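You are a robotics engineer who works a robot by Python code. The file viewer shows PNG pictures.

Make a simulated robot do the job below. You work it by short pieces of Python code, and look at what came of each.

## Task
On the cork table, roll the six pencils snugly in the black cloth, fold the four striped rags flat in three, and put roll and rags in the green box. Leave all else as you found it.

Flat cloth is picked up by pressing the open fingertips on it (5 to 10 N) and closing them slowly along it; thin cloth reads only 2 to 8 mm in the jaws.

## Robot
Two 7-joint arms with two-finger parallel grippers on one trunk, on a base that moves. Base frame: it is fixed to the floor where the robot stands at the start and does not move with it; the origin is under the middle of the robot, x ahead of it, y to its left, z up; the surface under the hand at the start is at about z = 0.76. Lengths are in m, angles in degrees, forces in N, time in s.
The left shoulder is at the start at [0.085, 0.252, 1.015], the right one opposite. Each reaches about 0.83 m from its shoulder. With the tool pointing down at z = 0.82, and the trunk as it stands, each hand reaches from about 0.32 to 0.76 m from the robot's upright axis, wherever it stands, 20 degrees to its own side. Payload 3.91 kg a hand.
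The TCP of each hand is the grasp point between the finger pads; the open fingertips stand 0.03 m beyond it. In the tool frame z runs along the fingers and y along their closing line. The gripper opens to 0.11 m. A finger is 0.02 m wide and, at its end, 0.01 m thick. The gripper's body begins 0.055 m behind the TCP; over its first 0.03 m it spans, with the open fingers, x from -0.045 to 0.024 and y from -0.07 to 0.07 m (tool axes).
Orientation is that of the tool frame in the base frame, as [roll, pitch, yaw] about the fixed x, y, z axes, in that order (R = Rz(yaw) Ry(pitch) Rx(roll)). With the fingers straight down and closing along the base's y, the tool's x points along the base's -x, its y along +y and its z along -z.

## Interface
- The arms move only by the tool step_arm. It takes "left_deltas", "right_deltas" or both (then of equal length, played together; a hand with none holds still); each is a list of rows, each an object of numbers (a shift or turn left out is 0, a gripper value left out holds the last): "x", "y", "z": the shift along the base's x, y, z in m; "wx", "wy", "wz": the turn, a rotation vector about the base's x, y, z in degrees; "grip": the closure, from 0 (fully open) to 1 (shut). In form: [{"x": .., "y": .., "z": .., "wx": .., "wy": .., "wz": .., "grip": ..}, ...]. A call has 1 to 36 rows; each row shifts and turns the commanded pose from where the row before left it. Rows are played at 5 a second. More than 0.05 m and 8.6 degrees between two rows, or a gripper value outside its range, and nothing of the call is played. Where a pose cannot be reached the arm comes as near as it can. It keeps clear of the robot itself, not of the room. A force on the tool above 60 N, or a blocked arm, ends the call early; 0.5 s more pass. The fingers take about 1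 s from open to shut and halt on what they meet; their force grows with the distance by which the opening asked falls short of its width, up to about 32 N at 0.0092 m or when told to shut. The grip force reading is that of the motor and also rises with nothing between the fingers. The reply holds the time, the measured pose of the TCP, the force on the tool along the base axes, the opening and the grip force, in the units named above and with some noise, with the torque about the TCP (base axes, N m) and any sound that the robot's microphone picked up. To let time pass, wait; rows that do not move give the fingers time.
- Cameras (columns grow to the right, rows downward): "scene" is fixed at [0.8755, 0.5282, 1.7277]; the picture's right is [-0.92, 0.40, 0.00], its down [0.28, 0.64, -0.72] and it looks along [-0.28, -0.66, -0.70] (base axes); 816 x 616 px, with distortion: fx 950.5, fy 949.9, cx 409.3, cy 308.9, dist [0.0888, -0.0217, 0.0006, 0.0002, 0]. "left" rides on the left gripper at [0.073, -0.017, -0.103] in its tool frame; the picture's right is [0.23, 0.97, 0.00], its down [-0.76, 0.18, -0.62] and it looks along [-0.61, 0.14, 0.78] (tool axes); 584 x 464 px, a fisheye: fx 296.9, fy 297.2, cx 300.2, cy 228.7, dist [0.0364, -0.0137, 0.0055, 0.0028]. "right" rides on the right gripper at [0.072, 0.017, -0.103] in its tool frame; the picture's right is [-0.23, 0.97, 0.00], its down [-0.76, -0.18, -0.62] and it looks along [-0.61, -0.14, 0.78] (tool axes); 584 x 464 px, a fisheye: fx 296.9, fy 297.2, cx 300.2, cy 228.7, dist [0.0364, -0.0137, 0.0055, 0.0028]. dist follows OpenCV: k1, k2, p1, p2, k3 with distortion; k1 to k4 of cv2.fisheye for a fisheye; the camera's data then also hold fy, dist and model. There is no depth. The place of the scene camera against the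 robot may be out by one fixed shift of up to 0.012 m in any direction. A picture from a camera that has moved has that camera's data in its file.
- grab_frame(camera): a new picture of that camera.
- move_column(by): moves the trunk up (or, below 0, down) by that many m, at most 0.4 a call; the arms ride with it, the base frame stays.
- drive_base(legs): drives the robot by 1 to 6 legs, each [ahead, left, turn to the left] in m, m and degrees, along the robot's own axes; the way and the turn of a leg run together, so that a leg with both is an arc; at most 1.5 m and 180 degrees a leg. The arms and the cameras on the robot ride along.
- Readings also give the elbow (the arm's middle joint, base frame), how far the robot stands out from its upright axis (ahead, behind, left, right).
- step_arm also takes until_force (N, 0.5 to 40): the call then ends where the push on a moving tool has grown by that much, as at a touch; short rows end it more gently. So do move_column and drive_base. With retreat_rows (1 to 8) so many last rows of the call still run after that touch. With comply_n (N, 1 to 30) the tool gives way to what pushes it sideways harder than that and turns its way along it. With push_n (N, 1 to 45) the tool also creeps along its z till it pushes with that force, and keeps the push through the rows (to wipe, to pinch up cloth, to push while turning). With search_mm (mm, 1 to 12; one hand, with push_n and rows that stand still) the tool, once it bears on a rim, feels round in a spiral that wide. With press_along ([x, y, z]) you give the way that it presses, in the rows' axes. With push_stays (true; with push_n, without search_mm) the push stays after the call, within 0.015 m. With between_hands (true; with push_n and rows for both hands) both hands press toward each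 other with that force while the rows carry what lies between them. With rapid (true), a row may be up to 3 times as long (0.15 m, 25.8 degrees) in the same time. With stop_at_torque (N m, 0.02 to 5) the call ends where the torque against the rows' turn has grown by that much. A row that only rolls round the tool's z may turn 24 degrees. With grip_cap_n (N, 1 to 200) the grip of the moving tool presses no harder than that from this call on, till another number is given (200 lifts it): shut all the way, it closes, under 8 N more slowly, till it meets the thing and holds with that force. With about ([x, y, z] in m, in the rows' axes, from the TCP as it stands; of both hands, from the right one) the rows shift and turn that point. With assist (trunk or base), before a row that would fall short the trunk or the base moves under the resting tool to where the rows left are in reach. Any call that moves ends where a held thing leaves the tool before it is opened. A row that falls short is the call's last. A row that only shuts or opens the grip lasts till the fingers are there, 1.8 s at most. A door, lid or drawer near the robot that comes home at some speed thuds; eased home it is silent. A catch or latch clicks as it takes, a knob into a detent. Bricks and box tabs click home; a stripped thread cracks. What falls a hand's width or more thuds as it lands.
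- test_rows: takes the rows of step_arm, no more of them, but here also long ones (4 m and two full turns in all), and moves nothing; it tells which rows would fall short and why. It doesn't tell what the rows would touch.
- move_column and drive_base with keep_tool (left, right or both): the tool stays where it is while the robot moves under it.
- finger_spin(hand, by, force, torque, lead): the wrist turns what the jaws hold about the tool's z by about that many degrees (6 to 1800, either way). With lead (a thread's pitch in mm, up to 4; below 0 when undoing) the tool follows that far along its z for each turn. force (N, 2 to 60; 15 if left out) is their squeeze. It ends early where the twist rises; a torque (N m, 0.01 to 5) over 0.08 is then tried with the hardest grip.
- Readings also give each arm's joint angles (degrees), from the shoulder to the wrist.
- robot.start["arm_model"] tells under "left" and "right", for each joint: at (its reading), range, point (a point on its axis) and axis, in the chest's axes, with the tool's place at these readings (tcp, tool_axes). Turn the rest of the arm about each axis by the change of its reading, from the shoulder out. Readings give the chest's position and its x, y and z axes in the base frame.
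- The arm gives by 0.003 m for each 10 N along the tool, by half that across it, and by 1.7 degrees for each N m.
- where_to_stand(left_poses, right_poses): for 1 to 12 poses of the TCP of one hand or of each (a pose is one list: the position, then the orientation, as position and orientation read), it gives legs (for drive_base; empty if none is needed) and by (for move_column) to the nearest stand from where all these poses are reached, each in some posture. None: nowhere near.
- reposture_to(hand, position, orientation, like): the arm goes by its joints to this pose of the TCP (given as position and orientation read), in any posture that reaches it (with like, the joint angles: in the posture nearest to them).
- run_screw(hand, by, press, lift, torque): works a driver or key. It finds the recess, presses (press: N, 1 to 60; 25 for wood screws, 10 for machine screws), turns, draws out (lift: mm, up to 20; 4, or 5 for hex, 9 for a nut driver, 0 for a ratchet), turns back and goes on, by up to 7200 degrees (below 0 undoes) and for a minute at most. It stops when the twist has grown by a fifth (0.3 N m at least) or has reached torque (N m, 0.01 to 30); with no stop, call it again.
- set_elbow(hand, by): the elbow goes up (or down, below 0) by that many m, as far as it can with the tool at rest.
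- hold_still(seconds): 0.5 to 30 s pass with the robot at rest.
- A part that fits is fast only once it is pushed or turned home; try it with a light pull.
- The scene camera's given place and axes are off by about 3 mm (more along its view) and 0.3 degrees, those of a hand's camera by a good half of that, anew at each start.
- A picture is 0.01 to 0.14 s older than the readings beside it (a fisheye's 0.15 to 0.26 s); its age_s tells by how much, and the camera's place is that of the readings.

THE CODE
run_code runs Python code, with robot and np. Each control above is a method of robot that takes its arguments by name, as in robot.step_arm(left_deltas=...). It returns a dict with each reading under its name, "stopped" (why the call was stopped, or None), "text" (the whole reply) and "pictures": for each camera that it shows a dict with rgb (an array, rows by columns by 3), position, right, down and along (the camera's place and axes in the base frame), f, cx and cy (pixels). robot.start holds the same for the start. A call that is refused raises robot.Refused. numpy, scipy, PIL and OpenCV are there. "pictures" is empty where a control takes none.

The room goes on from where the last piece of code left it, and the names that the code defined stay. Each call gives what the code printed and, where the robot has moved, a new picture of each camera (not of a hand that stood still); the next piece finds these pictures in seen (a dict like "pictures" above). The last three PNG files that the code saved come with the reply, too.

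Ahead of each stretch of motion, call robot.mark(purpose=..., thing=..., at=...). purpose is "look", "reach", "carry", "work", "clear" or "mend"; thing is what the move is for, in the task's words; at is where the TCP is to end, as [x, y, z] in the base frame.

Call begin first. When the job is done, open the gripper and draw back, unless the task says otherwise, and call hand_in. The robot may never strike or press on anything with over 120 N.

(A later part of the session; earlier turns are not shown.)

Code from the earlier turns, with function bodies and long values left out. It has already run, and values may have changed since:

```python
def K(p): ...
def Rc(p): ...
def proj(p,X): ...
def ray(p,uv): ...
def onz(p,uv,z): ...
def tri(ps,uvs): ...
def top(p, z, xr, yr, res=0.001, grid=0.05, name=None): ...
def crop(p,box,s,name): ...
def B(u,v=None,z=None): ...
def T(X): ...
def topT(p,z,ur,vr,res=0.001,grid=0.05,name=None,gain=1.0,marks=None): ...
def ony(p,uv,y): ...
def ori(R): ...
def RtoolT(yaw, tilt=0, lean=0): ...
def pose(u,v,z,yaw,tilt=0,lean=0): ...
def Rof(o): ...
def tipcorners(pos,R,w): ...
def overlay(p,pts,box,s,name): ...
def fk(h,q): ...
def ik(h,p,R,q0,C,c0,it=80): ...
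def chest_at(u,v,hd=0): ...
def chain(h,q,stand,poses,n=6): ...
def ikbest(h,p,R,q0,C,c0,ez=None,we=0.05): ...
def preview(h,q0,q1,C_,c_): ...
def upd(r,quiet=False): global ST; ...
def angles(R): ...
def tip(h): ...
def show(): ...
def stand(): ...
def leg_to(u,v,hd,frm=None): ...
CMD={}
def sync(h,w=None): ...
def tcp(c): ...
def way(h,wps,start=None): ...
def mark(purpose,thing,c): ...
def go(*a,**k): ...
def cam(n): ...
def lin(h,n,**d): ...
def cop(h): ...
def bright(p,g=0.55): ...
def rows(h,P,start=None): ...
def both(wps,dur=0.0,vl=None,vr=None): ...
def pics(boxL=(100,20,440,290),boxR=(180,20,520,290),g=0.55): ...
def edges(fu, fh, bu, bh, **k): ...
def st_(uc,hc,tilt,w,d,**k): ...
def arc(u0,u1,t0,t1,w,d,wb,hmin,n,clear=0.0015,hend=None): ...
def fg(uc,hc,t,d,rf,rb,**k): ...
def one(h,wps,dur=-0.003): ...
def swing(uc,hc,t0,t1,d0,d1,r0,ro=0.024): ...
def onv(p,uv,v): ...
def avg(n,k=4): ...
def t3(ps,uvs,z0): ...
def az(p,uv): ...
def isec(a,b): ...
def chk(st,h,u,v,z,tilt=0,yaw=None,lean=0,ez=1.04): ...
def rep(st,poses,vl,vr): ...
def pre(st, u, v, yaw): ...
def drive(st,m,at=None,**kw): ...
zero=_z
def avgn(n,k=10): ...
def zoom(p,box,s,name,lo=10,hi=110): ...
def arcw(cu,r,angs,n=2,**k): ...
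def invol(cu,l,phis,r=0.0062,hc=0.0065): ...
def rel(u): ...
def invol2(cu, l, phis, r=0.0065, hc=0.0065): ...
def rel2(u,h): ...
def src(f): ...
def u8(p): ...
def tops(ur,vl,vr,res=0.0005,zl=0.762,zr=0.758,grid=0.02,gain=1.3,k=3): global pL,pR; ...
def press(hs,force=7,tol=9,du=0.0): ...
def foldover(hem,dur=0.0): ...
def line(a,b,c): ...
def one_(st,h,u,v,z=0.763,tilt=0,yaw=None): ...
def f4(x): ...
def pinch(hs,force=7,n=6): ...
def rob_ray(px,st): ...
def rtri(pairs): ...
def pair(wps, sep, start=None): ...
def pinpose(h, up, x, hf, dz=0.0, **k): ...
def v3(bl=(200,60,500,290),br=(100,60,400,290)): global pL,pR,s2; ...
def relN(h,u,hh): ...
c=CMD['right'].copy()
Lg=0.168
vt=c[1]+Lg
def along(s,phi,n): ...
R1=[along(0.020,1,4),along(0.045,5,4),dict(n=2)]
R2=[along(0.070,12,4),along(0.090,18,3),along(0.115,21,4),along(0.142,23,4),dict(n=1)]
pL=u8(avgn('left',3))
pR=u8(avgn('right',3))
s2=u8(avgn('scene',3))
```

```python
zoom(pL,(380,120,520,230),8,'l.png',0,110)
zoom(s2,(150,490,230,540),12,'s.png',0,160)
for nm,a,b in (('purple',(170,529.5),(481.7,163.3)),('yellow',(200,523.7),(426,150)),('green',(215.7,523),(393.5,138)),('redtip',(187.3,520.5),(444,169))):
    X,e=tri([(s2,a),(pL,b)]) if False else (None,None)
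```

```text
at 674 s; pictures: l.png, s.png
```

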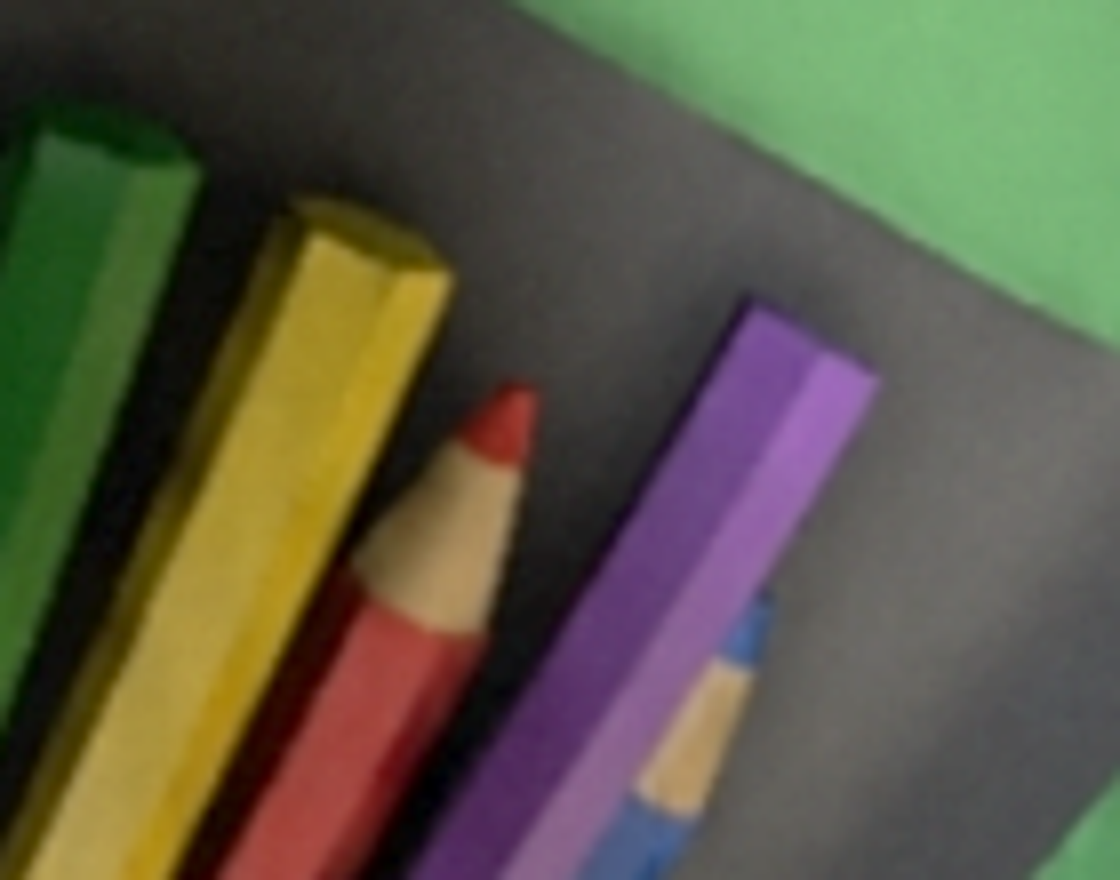

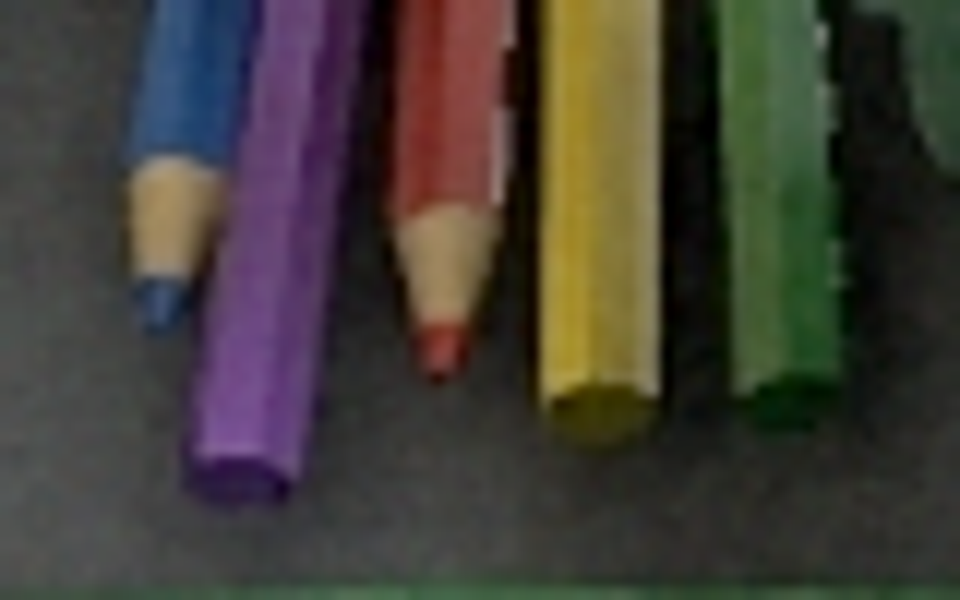

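```python
zs=lambda x,y:(150+x/12-0.5,490+y/12-0.5); zl=lambda x,y:(380+x/8-0.5,120+y/8-0.5)
for nm,a,b in (('purple',zs(240,480),zl(812,336)),('yellow',zs(602,415),zl(370,235)),('green',zs(788,405),zl(118,135)),('redtip',zs(440,378),zl(522,384)),('bluetip',zs(156,330),zl(768,596))):
    X,e=tri([s2,pL],[a,b]); print(nm,T(X).round(4),np.round(e,4),'left only @.772',T(onz(pL,b,0.772)).round(4))
```

```text
purple [0.8906 0.1003 0.7701] [0.002 0.002] left only @.772 [[0.8872 0.1026 0.772 ]]
yellow [0.8565 0.0966 0.7684] [0.002 0.002] left only @.772 [[0.8527 0.0992 0.772 ]]
green [0.8382 0.0981 0.7686] [0.0024 0.0024] left only @.772 [[0.8346 0.1006 0.772 ]]
redtip [0.8727 0.0894 0.7671] [0.002 0.002] left only @.772 [[0.8676 0.0928 0.772 ]]
bluetip [0.9005 0.0801 0.7677] [0.0016 0.0016] left only @.772 [[0.8953 0.0835 0.772 ]]
at 674 s; pictures: none, as the robot has not moved
```

```python
L=[dict(z=0.7725,n=2),dict(du=0.008,z=0.7715,n=2),dict(du=0.0115,n=4),dict(n=1),dict(du=-0.004,z=0.788,n=2),dict(u=0.850,v=0.090,z=0.800,n=3),dict(u=0.8855,v=0.1025,z=0.792,yaw=87,w=0.020,n=4),dict(n=1)]
r=go(L=L,m=('mend','green pencil'))
sync('left',0.020)
r=go(R=[dict(u=0.835,v=-0.105,z=0.808,n=3),dict(u=0.838,v=-0.075,z=0.786,n=4),dict(n=1)],m=('mend','orange pencil'))
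tops((0.80,0.92),(-0.02,0.14),(-0.14,0.02),0.00025,0.772,0.768,0.02,2.0)
s2=u8(avgn('scene',3)); zoom(s2,(80,330,360,570),4,'s.png',0,160)
```

```text
['stops so far: 1']
 t=678.3 left tip [0.8853 0.1023 0.788 ] err [-0.2 -0.2 -4. ] ang [87.1  0.  -0.2] w 0.0195 gf 0.1 F [-0.2 -0.9 -0.3] q [122  21 -86  65  86 -92 -56]
   ['stops so far: 1']
 t=680.0 right tip [ 0.8383 -0.0738  0.7854] err [ 0.3  1.2 -0.6] ang [-89.9  -0.2  -0.1] w 0.0094 gf 13.7 F [ 0.5  0.2 -0.2] q [128   9 -96  73  94 -86 -20]
at 680 s; pictures: scene, right, left, top.png, s.png
```

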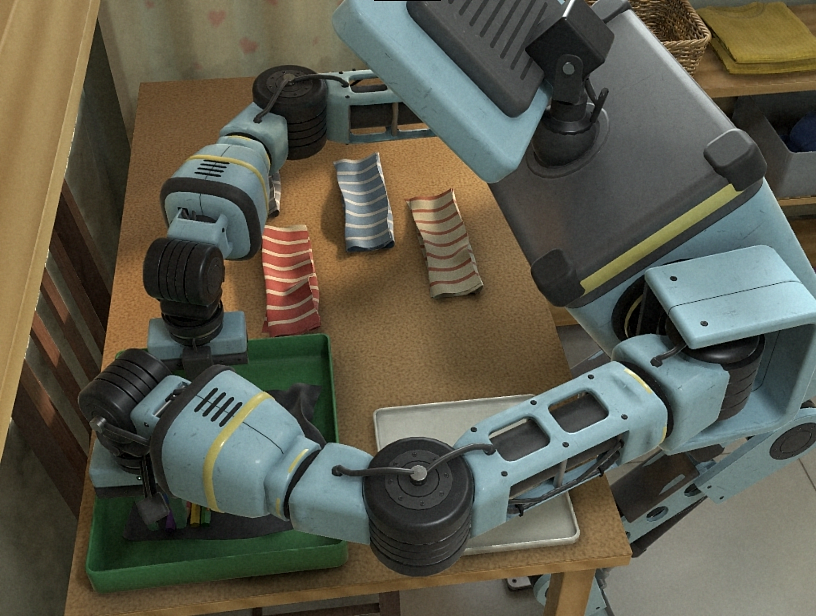

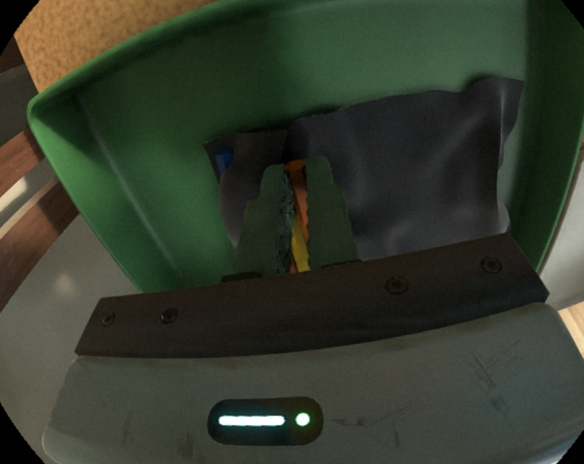

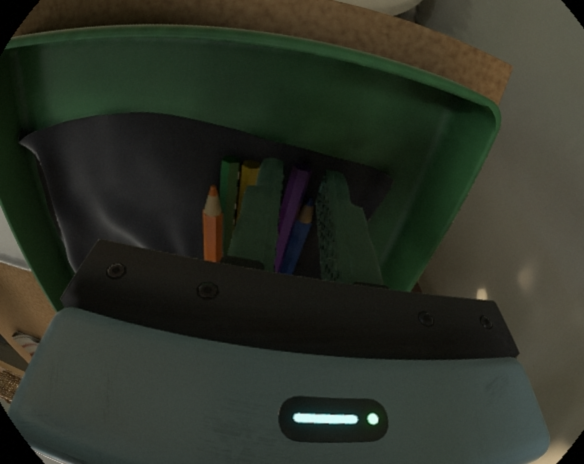

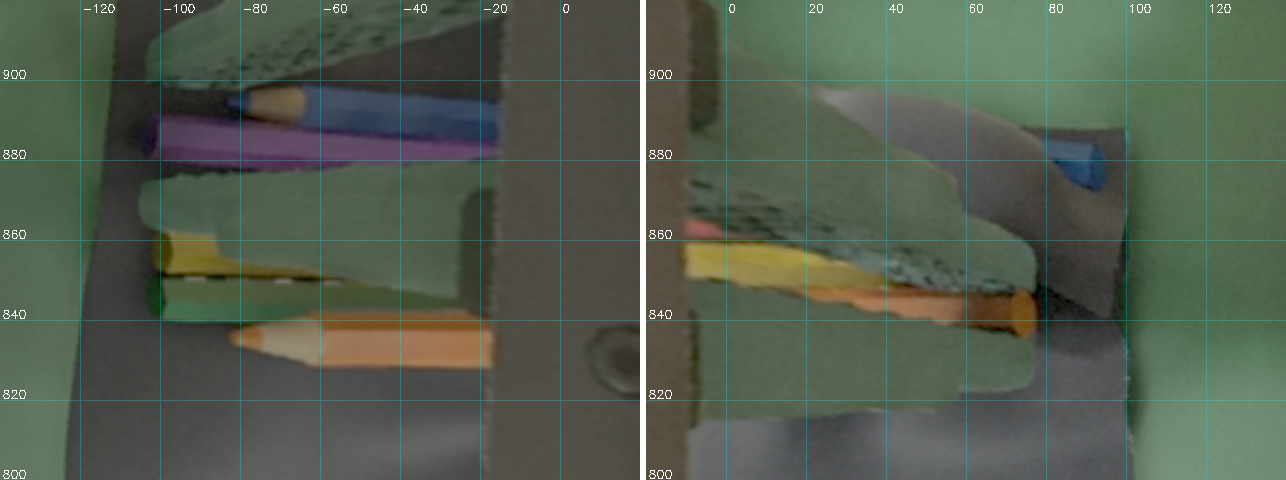

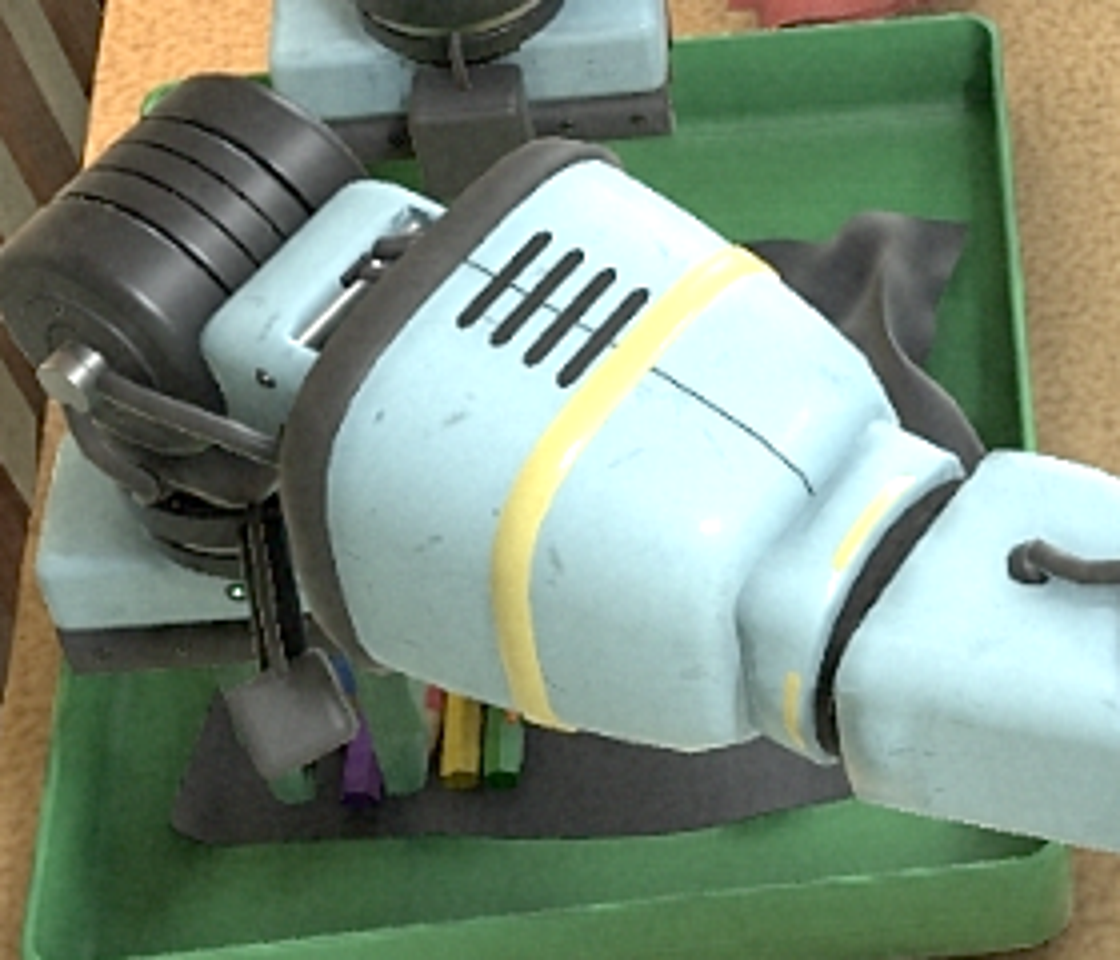

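```python
r=go(R=[dict(u=0.8455,z=0.7805,v=-0.0745,n=2),dict(u=0.8485,z=0.7785,n=2),dict(z=0.777,n=1),dict(n=1)],m=('mend','orange pencil'))
r=go(R=[dict(w=0.0155,n=1),dict(n=2),dict(z=0.790,w=0.018,n=3),dict(u=0.870,v=-0.078,z=0.810,n=3),dict(n=1)])
tops((0.80,0.92),(-0.02,0.14),(-0.14,0.02),0.00025,0.772,0.768,0.02,2.0)
zoom(pR,(180,100,420,290),4,'r.png',0,130)
```

```text
['stops so far: 1']
 t=681.3 right tip [ 0.8481 -0.0741  0.7766] err [-0.4  0.4 -0.4] ang [-89.9  -0.2  -0.1] w 0.0094 gf 13.3 F [0.1 0.4 0.2] q [128   8 -97  70  95 -84 -22]
   ['stops so far: 1']
 t=683.7 right tip [ 0.8698 -0.0772  0.8099] err [-0.2  0.8 -0.1] ang [-90.   -0.1  -0.1] w 0.0182 gf 0.0 F [ 0.3  0.4 -0.1] q [130   7 -95  63  96 -88 -27]
at 684 s; pictures: scene, right, top.png, r.png
```

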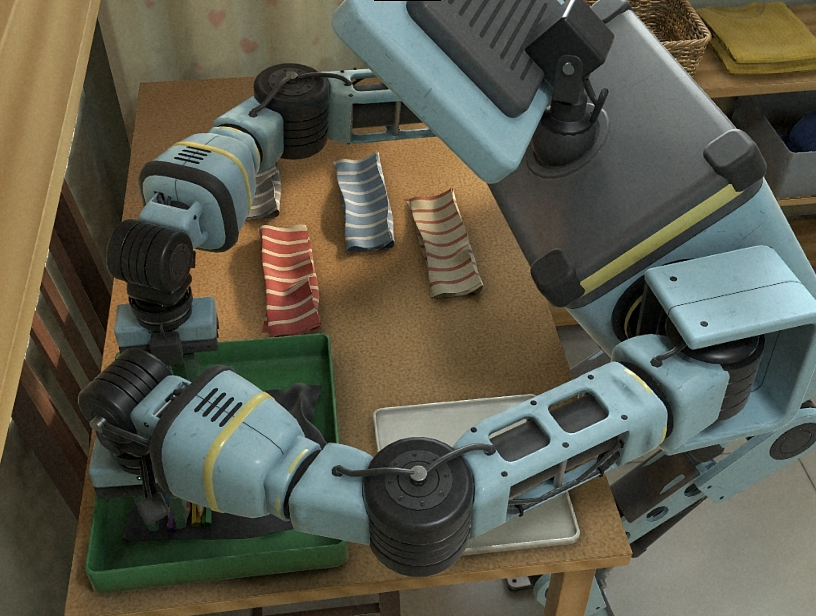

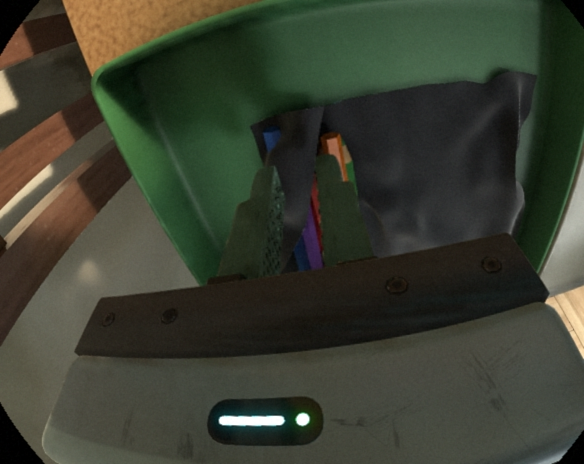

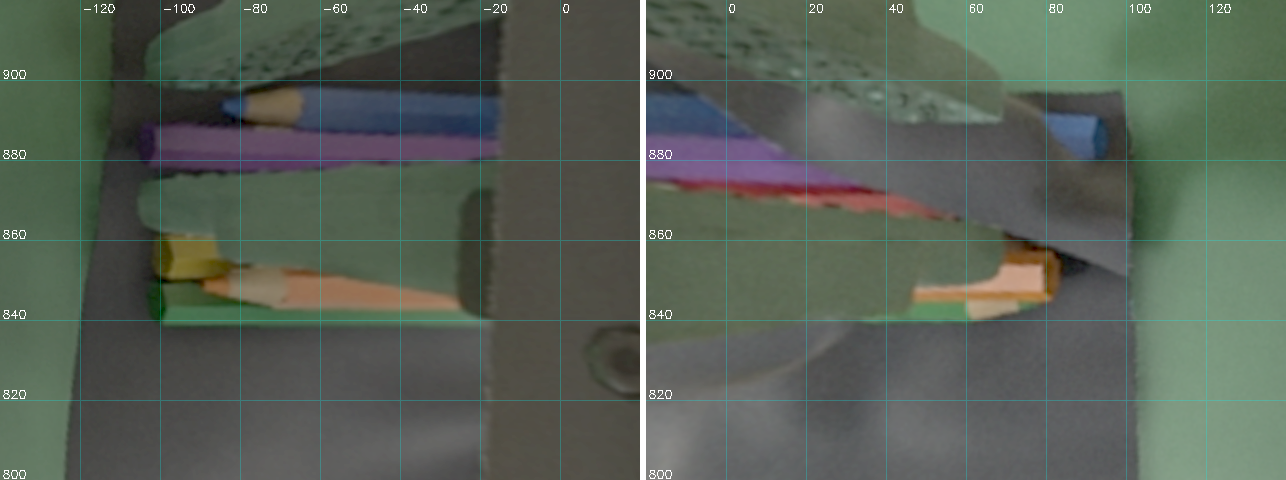

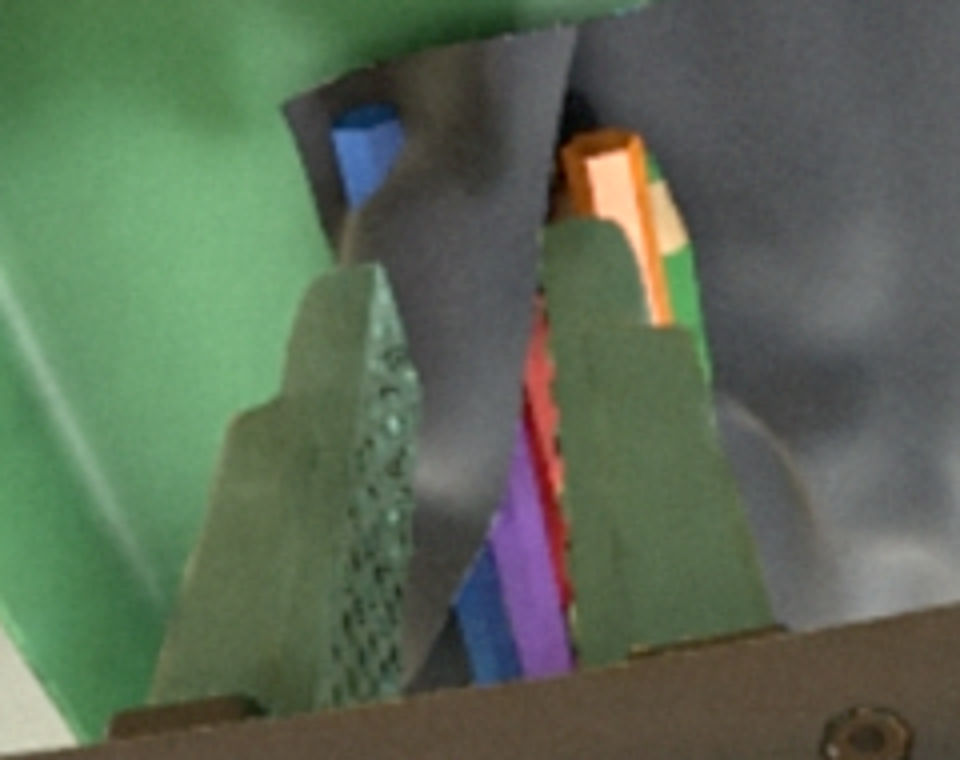

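```python
r=go(L=[dict(u=0.8840,v=0.1035,z=0.779,yaw=88,n=2),dict(z=0.7705,n=3),dict(n=1)],m=('mend','purple pencil'))
r=go(L=[dict(w=0.0,n=1),dict(n=3)],grip_cap_n=4)
tops((0.80,0.92),(-0.02,0.14),(-0.14,0.02),0.00025,0.772,0.768,0.02,2.0)
```

```text
['stops so far: 1']
 t=685.0 left tip [0.8838 0.1036 0.7703] err [-0.2  0.1 -0.2] ang [87.7 -0.1 -0.2] w 0.0195 gf 0.1 F [ 0.  -1.1 -0.4] q [120  22 -86  65  85 -90 -56]
   ['stops so far: 1']
 t=686.6 left tip [0.8838 0.1039 0.7703] err [-0.2  0.4 -0.2] ang [87.7 -0.1 -0.2] w 0.0104 gf 4.4 F [-0.1 -1.2 -0.4] q [120  22 -86  65  85 -90 -56]
at 687 s; pictures: scene, left, top.png
```

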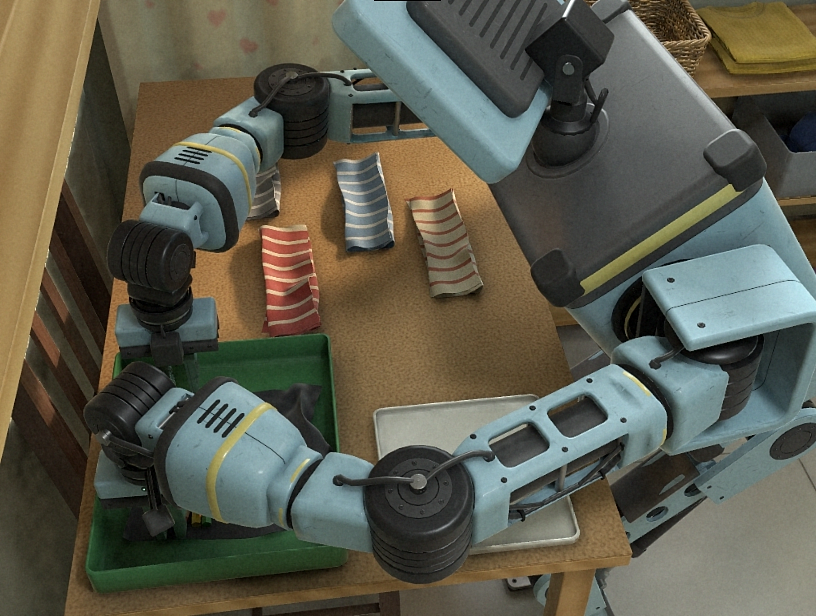

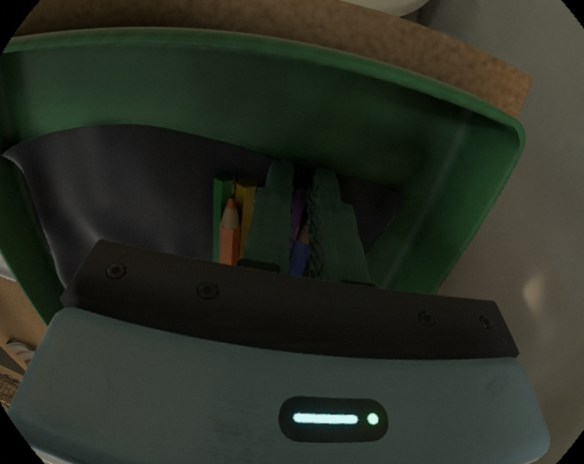

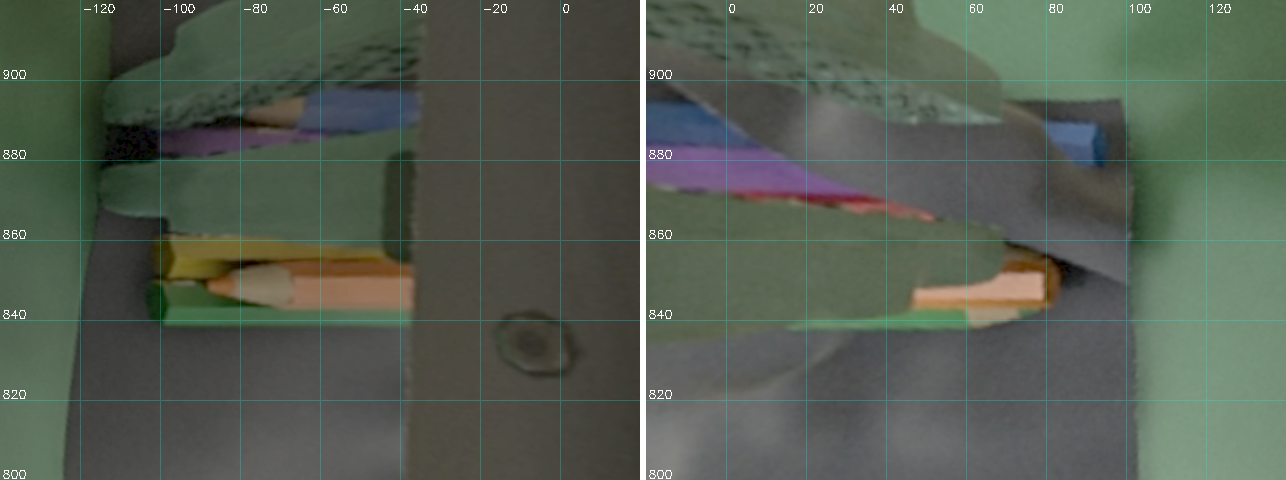

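```python
r=go(L=[dict(z=0.779,du=-0.002,lean=0.8,n=3),dict(u=0.870,z=0.7815,yaw=89.5,lean=1.5,n=3),dict(u=0.8635,z=0.7795,yaw=90.2,lean=1.8,n=3),dict(z=0.778,n=1),dict(n=1)],m=('mend','purple pencil'))
tops((0.80,0.92),(-0.02,0.14),(-0.14,0.02),0.00025,0.781,0.777,0.02,2.0)
s2=u8(avgn('scene',3)); zoom(s2,(110,460,260,560),8,'s.png',0,160)
```

```text
['stops so far: 1']
 t=689.0 left tip [0.864  0.1038 0.7781] err [0.5 0.3 0.1] ang [90.2 -0.1  1.8] w 0.0104 gf 4.6 F [-0.1 -1.  -0.6] q [121  24 -86  72  84 -92 -48]
at 689 s; pictures: scene, left, top.png, s.png
```

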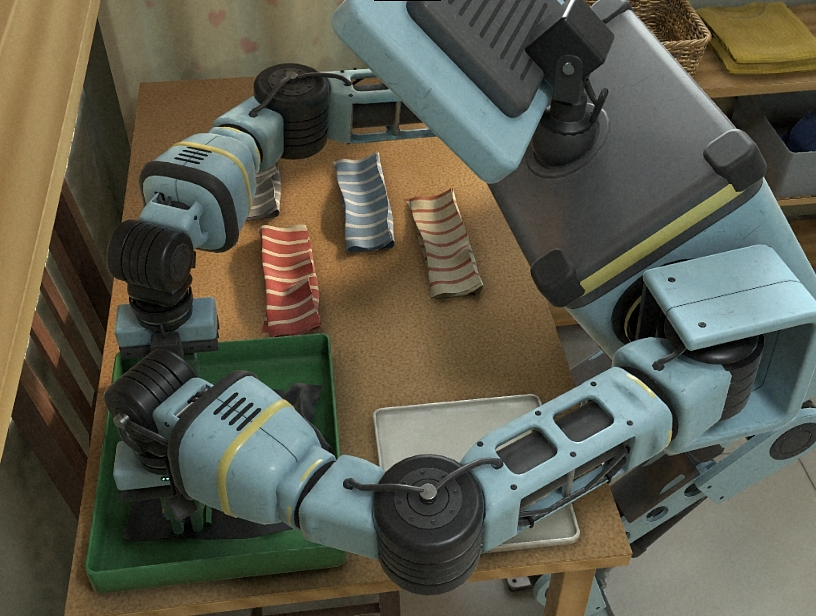

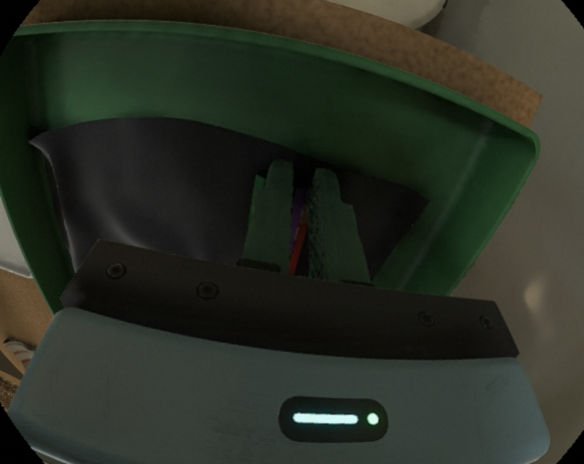

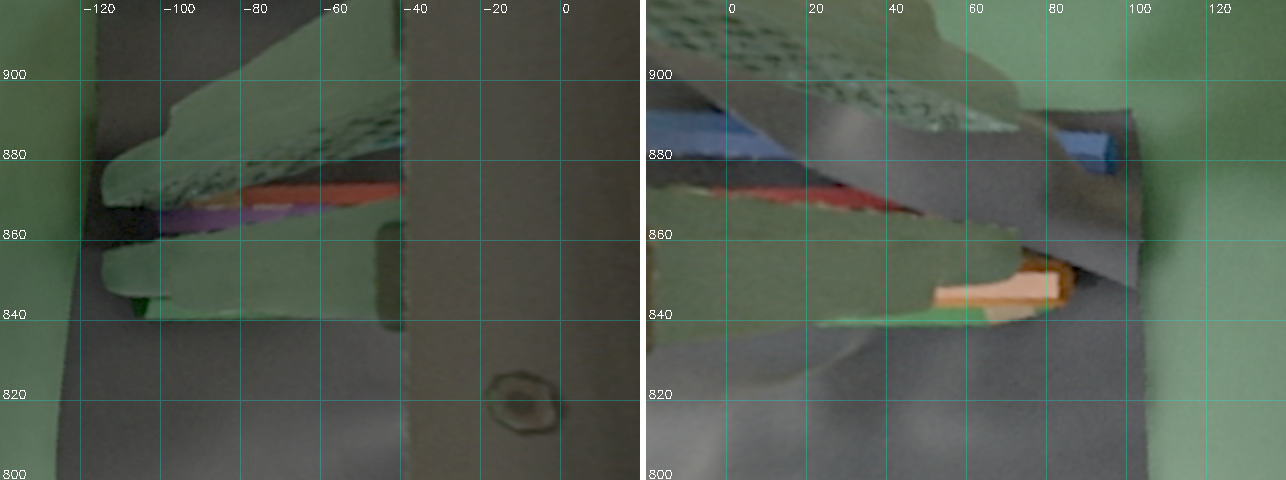

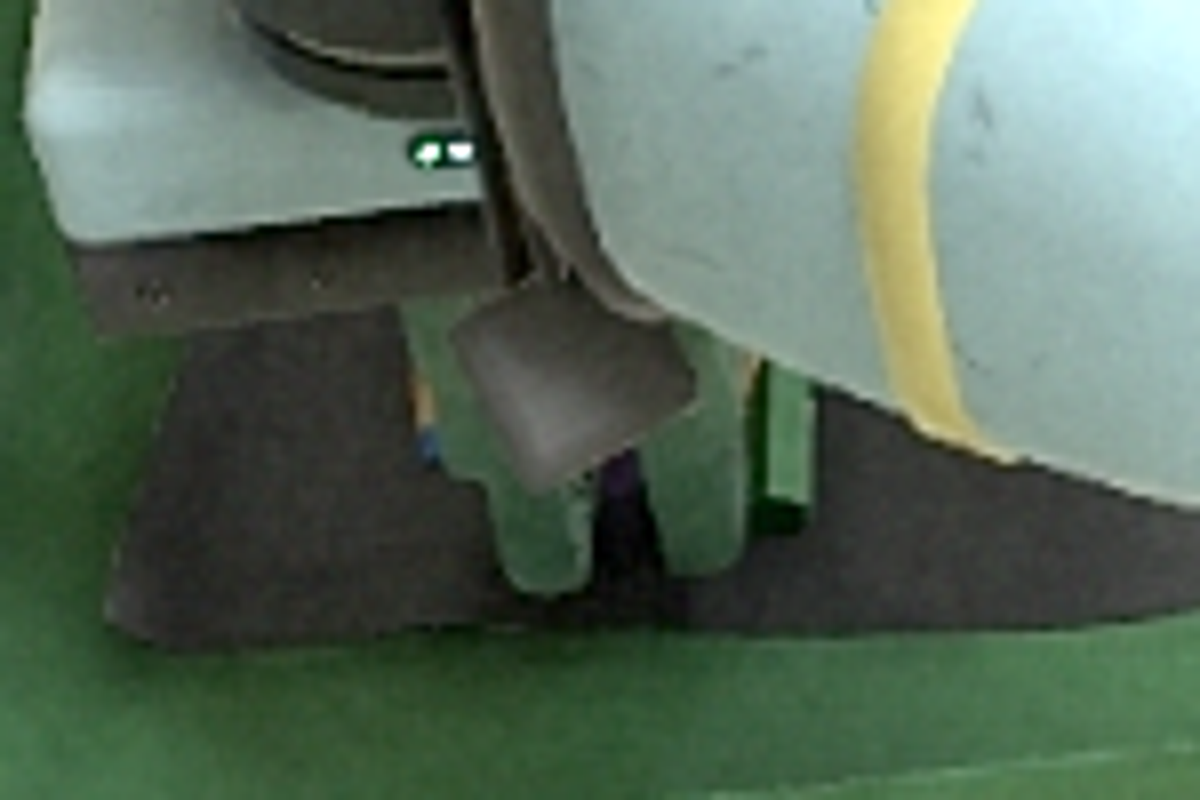

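```python
L=[dict(w=0.016,n=1),dict(n=2),dict(dv=0.004,z=0.792,w=0.018,n=3),dict(u=0.885,v=0.075,z=0.803,lean=0,n=3),dict(u=0.895,v=0.052,z=0.795,yaw=88,tilt=6,w=0.019,n=3),dict(n=1)]
R=[dict(n=3),dict(u=0.884,v=-0.099,z=0.790,w=0.018,n=6),dict(n=1)]
r=go(L=L,R=R,m=('mend','blue pencil'))
tops((0.82,0.94),(-0.03,0.13),(-0.14,0.02),0.00025,0.772,0.768,0.02,2.0)
zoom(pR,(180,100,420,290),4,'r.png',0,130)
zoom(pL,(180,80,420,290),4,'l.png',0,130)
```

```text
['stops so far: 1']
 t=692.2 left tip [0.8948 0.0519 0.7951] err [-0.2 -0.1  0.1] ang [87.9  5.8 -0.1] w 0.0195 gf 0.1 F [-0.  -0.9 -0.4] q [122   8 -84  48  88 -98 -59]
 t=692.2 right tip [ 0.8842 -0.0985  0.7903] err [0.2 0.5 0.3] ang [-89.9  -0.2  -0.1] w 0.0182 gf 0.0 F [ 0.1  0.5 -0.1] q [128   9 -96  63  94 -87 -30]
at 692 s; pictures: scene, right, left, top.png, r.png, l.png
```

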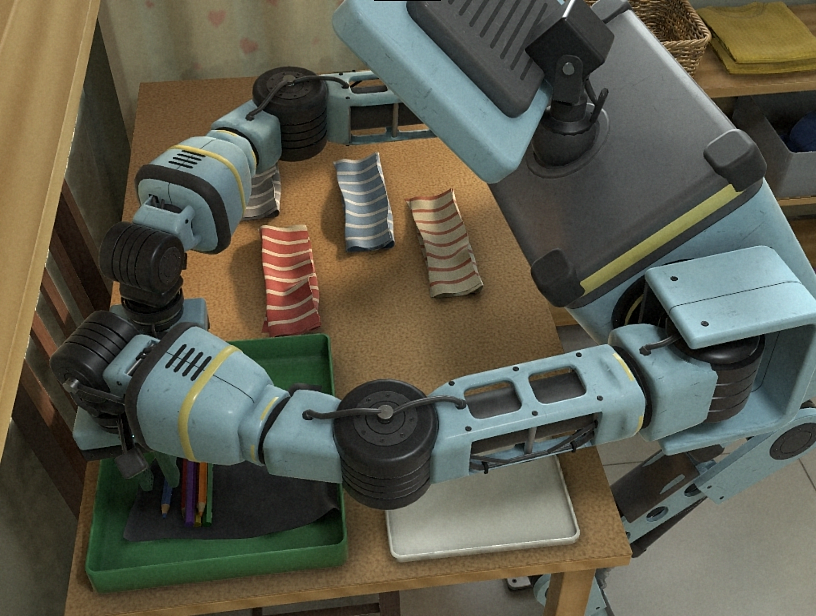

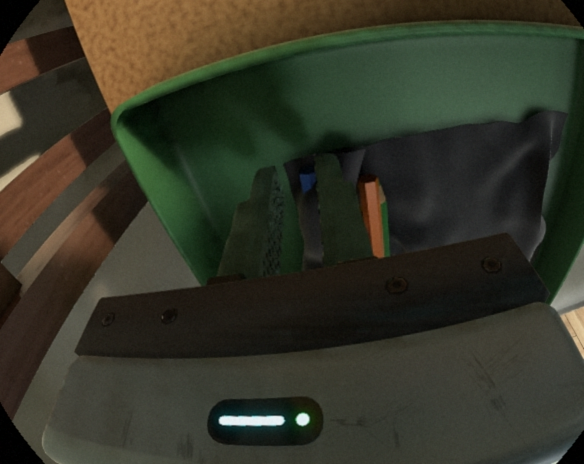

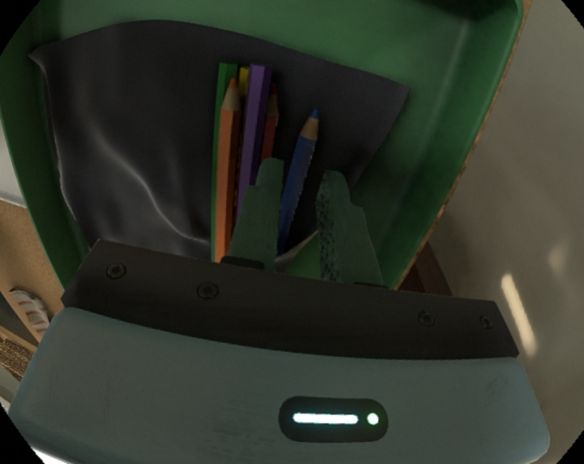

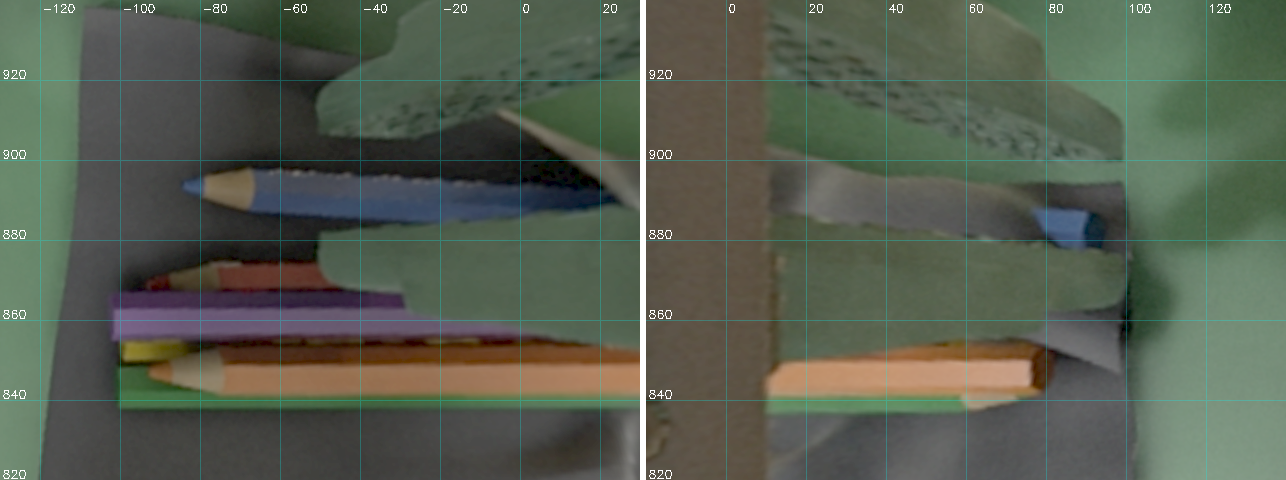

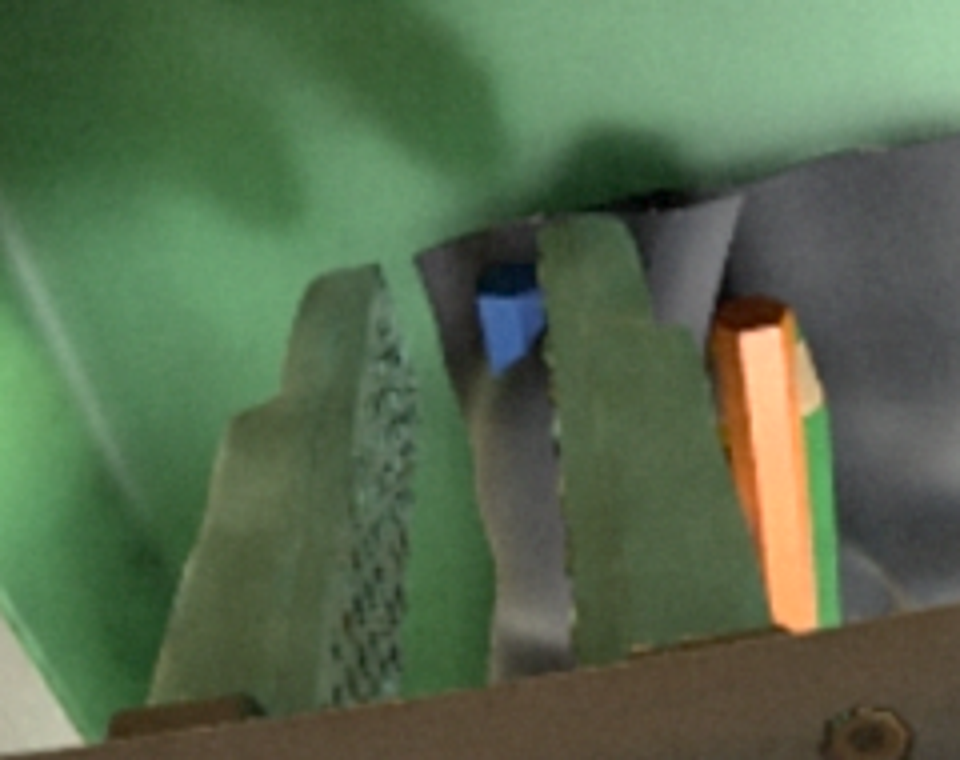

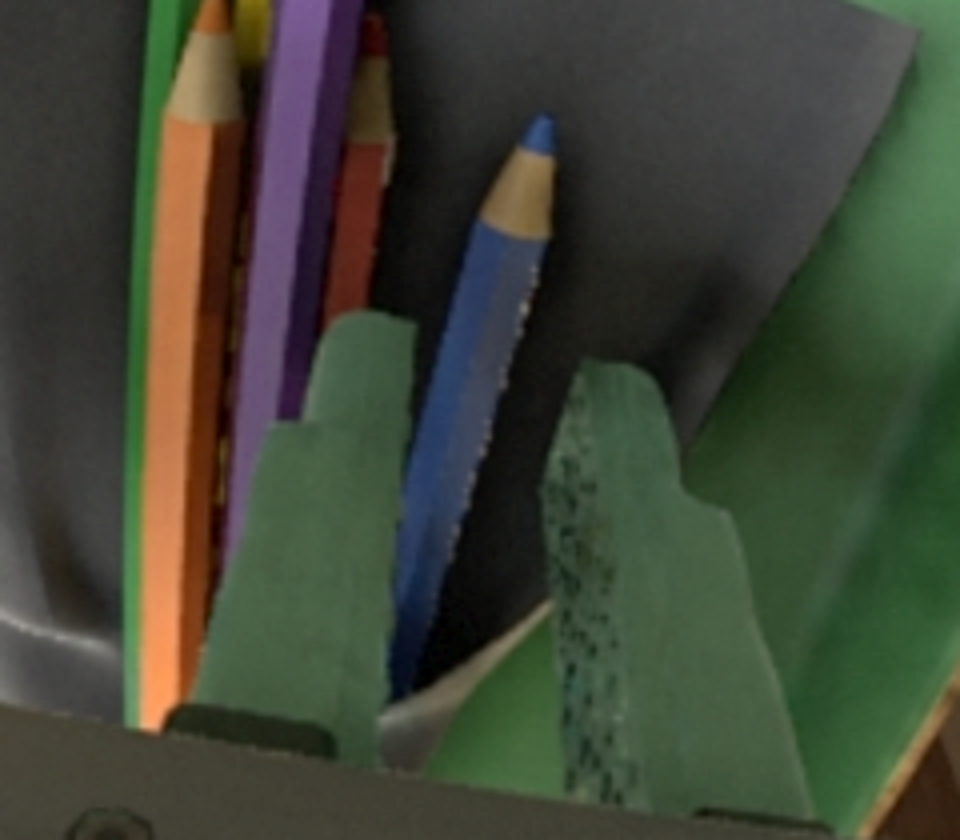

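```python
R=[dict(u=0.8835,v=-0.1005,z=0.777,tilt=-5,n=3),dict(z=0.769,n=2),dict(n=1)]
L=[dict(u=0.8955,v=0.055,z=0.781,yaw=87.7,n=3),dict(u=0.8948,z=0.7715,n=3),dict(n=1)]
r=go(L=L,R=R,m=('mend','blue pencil'))
zero(('right',))
r=go(R=[dict(dz=-0.002,n=1),dict(n=4)],push_n=5,push_stays=True,press_along=[0,0,-1])
r=go(L=[dict(w=0.0,du=-0.0015,n=1),dict(n=3)],grip_cap_n=4)
r=go(L=[dict(dv=0.030,du=0.002,dz=0.001,n=6),dict(n=1)])
tops((0.82,0.94),(-0.03,0.13),(-0.14,0.02),0.00025,0.772,0.768,0.02,2.0)
zoom(pR,(180,100,420,290),4,'r.png',0,130)
```

```text
['stops so far: 1']
 t=693.7 left tip [0.8955 0.055  0.7724] err [0.7 0.  0.9] ang [87.5  5.9 -0. ] w 0.0195 gf 0.1 F [-0.2 -0.9 -0.1] q [121   9 -86  48  88 -95 -60]
 t=693.7 right tip [ 0.8828 -0.1     0.7684] err [-0.7  0.5 -0.6] ang [-89.8  -4.9  -0.3] w 0.0182 gf 0.0 F [0.5 0.1 0.1] q [127  11 -99  69  91 -81 -25]
   ['stops so far: 1']
 t=694.9 right tip [ 0.8832 -0.0996  0.7654] err [0. 0. 0.] ang [-89.8  -4.9  -0.1] w 0.0182 gf 0.2 F [ 0.7 -0.1  5.4] q [127  11 -99  69  90 -81 -25]
   ['stops so far: 1']
 t=695.8 left tip [0.8927 0.0552 0.772 ] err [-0.6  0.2  0.5] ang [87.4  6.3  0.1] w 0.0112 gf 3.2 F [-0.5 -0.8 -0.3] q [121   9 -86  48  88 -95 -60]
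   ['stops so far: 1']
 t=697.3 left tip [0.8953 0.0848 0.7726] err [ 0.  -0.2  0.1] ang [87.4  6.2  0.1] w 0.0112 gf 3.0 F [ 0.3 -1.  -0.4] q [121  12 -86  48  88 -96 -63]
at 697 s; pictures: scene, right, left, top.png, r.png
```

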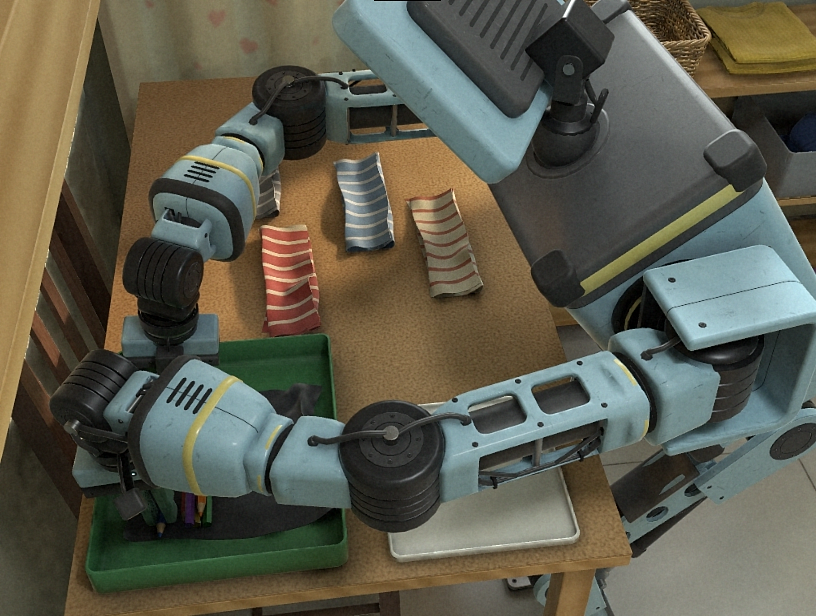

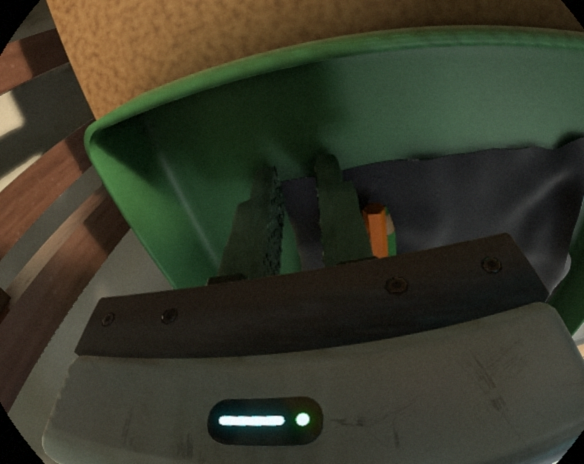

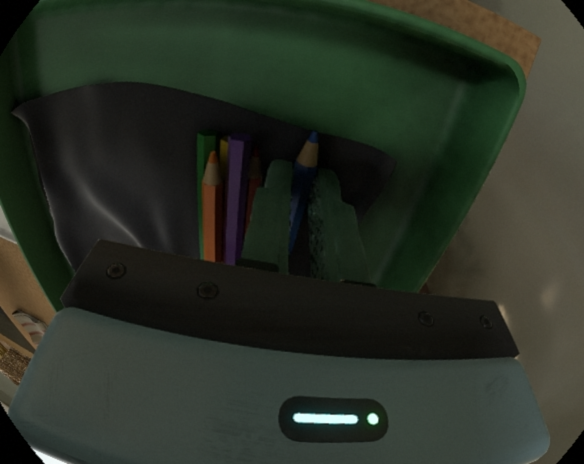

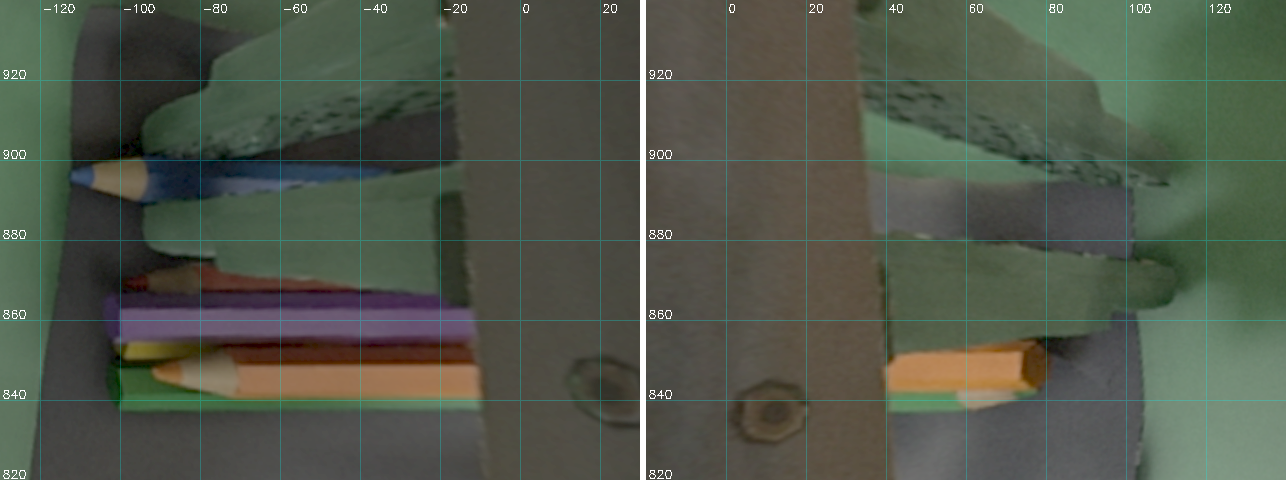

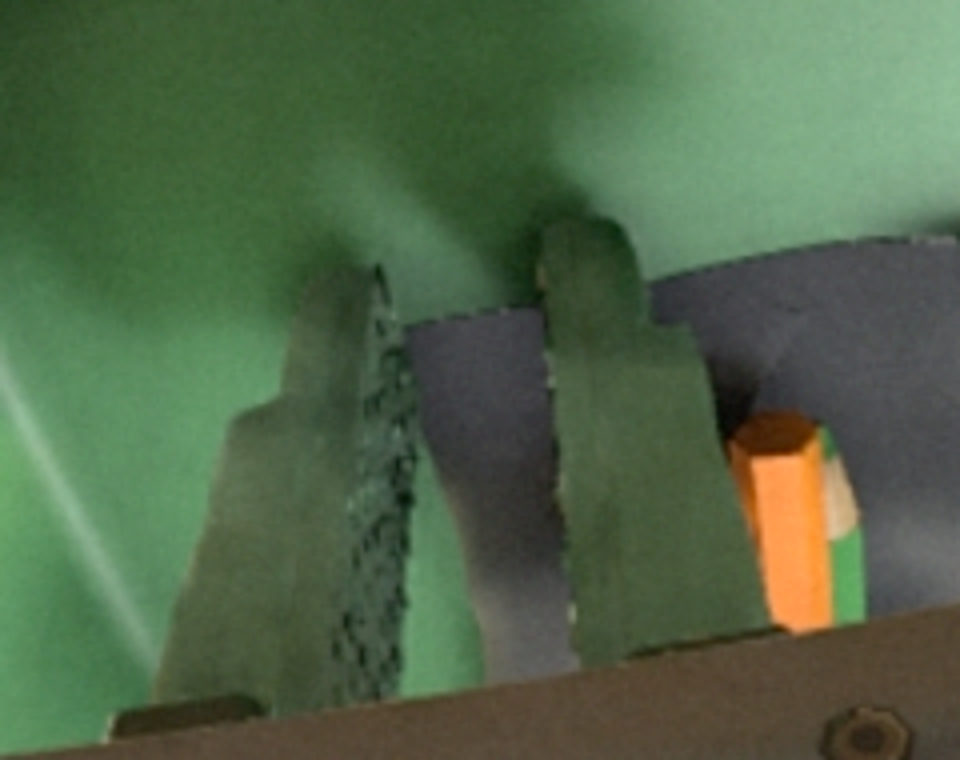

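```python
r=go(R=[dict(z=0.782,n=2),dict(u=0.872,v=-0.088,z=0.815,tilt=0,w=0.044,n=4),dict(n=1)],m=('mend','black cloth (open the far corner)'))
sync('right',0.044)
r=go(L=[dict(du=0.012,dz=0.004,yaw=89,tilt=3,n=3),dict(u=0.925,dv=-0.008,z=0.7795,yaw=91,tilt=0,n=4),dict(n=2)],m=('mend','black cloth (open the far corner)'))
tops((0.82,0.97),(-0.03,0.13),(-0.14,0.02),0.00025,0.772,0.768,0.02,2.0)
zoom(pR,(130,80,400,290),4,'r.png',0,130)
```

```text
['stops so far: 1']
 t=698.9 right tip [ 0.8716 -0.088   0.8127] err [-0.4 -0.  -2.3] ang [-89.9  -0.3  -0.5] w 0.0445 gf 0.1 F [ 0.6  0.3 -0.3] q [130   8 -95  65  96 -89 -27]
   ['stops so far: 1']
 t=700.8 left tip [0.9251 0.0771 0.7799] err [0.1 0.1 0.4] ang [91.   0.2  0.1] w 0.0112 gf 3.0 F [-0.1 -1.  -0.3] q [122   9 -85  44  85 -91 -61]
at 701 s; pictures: scene, right, left, top.png, r.png
```

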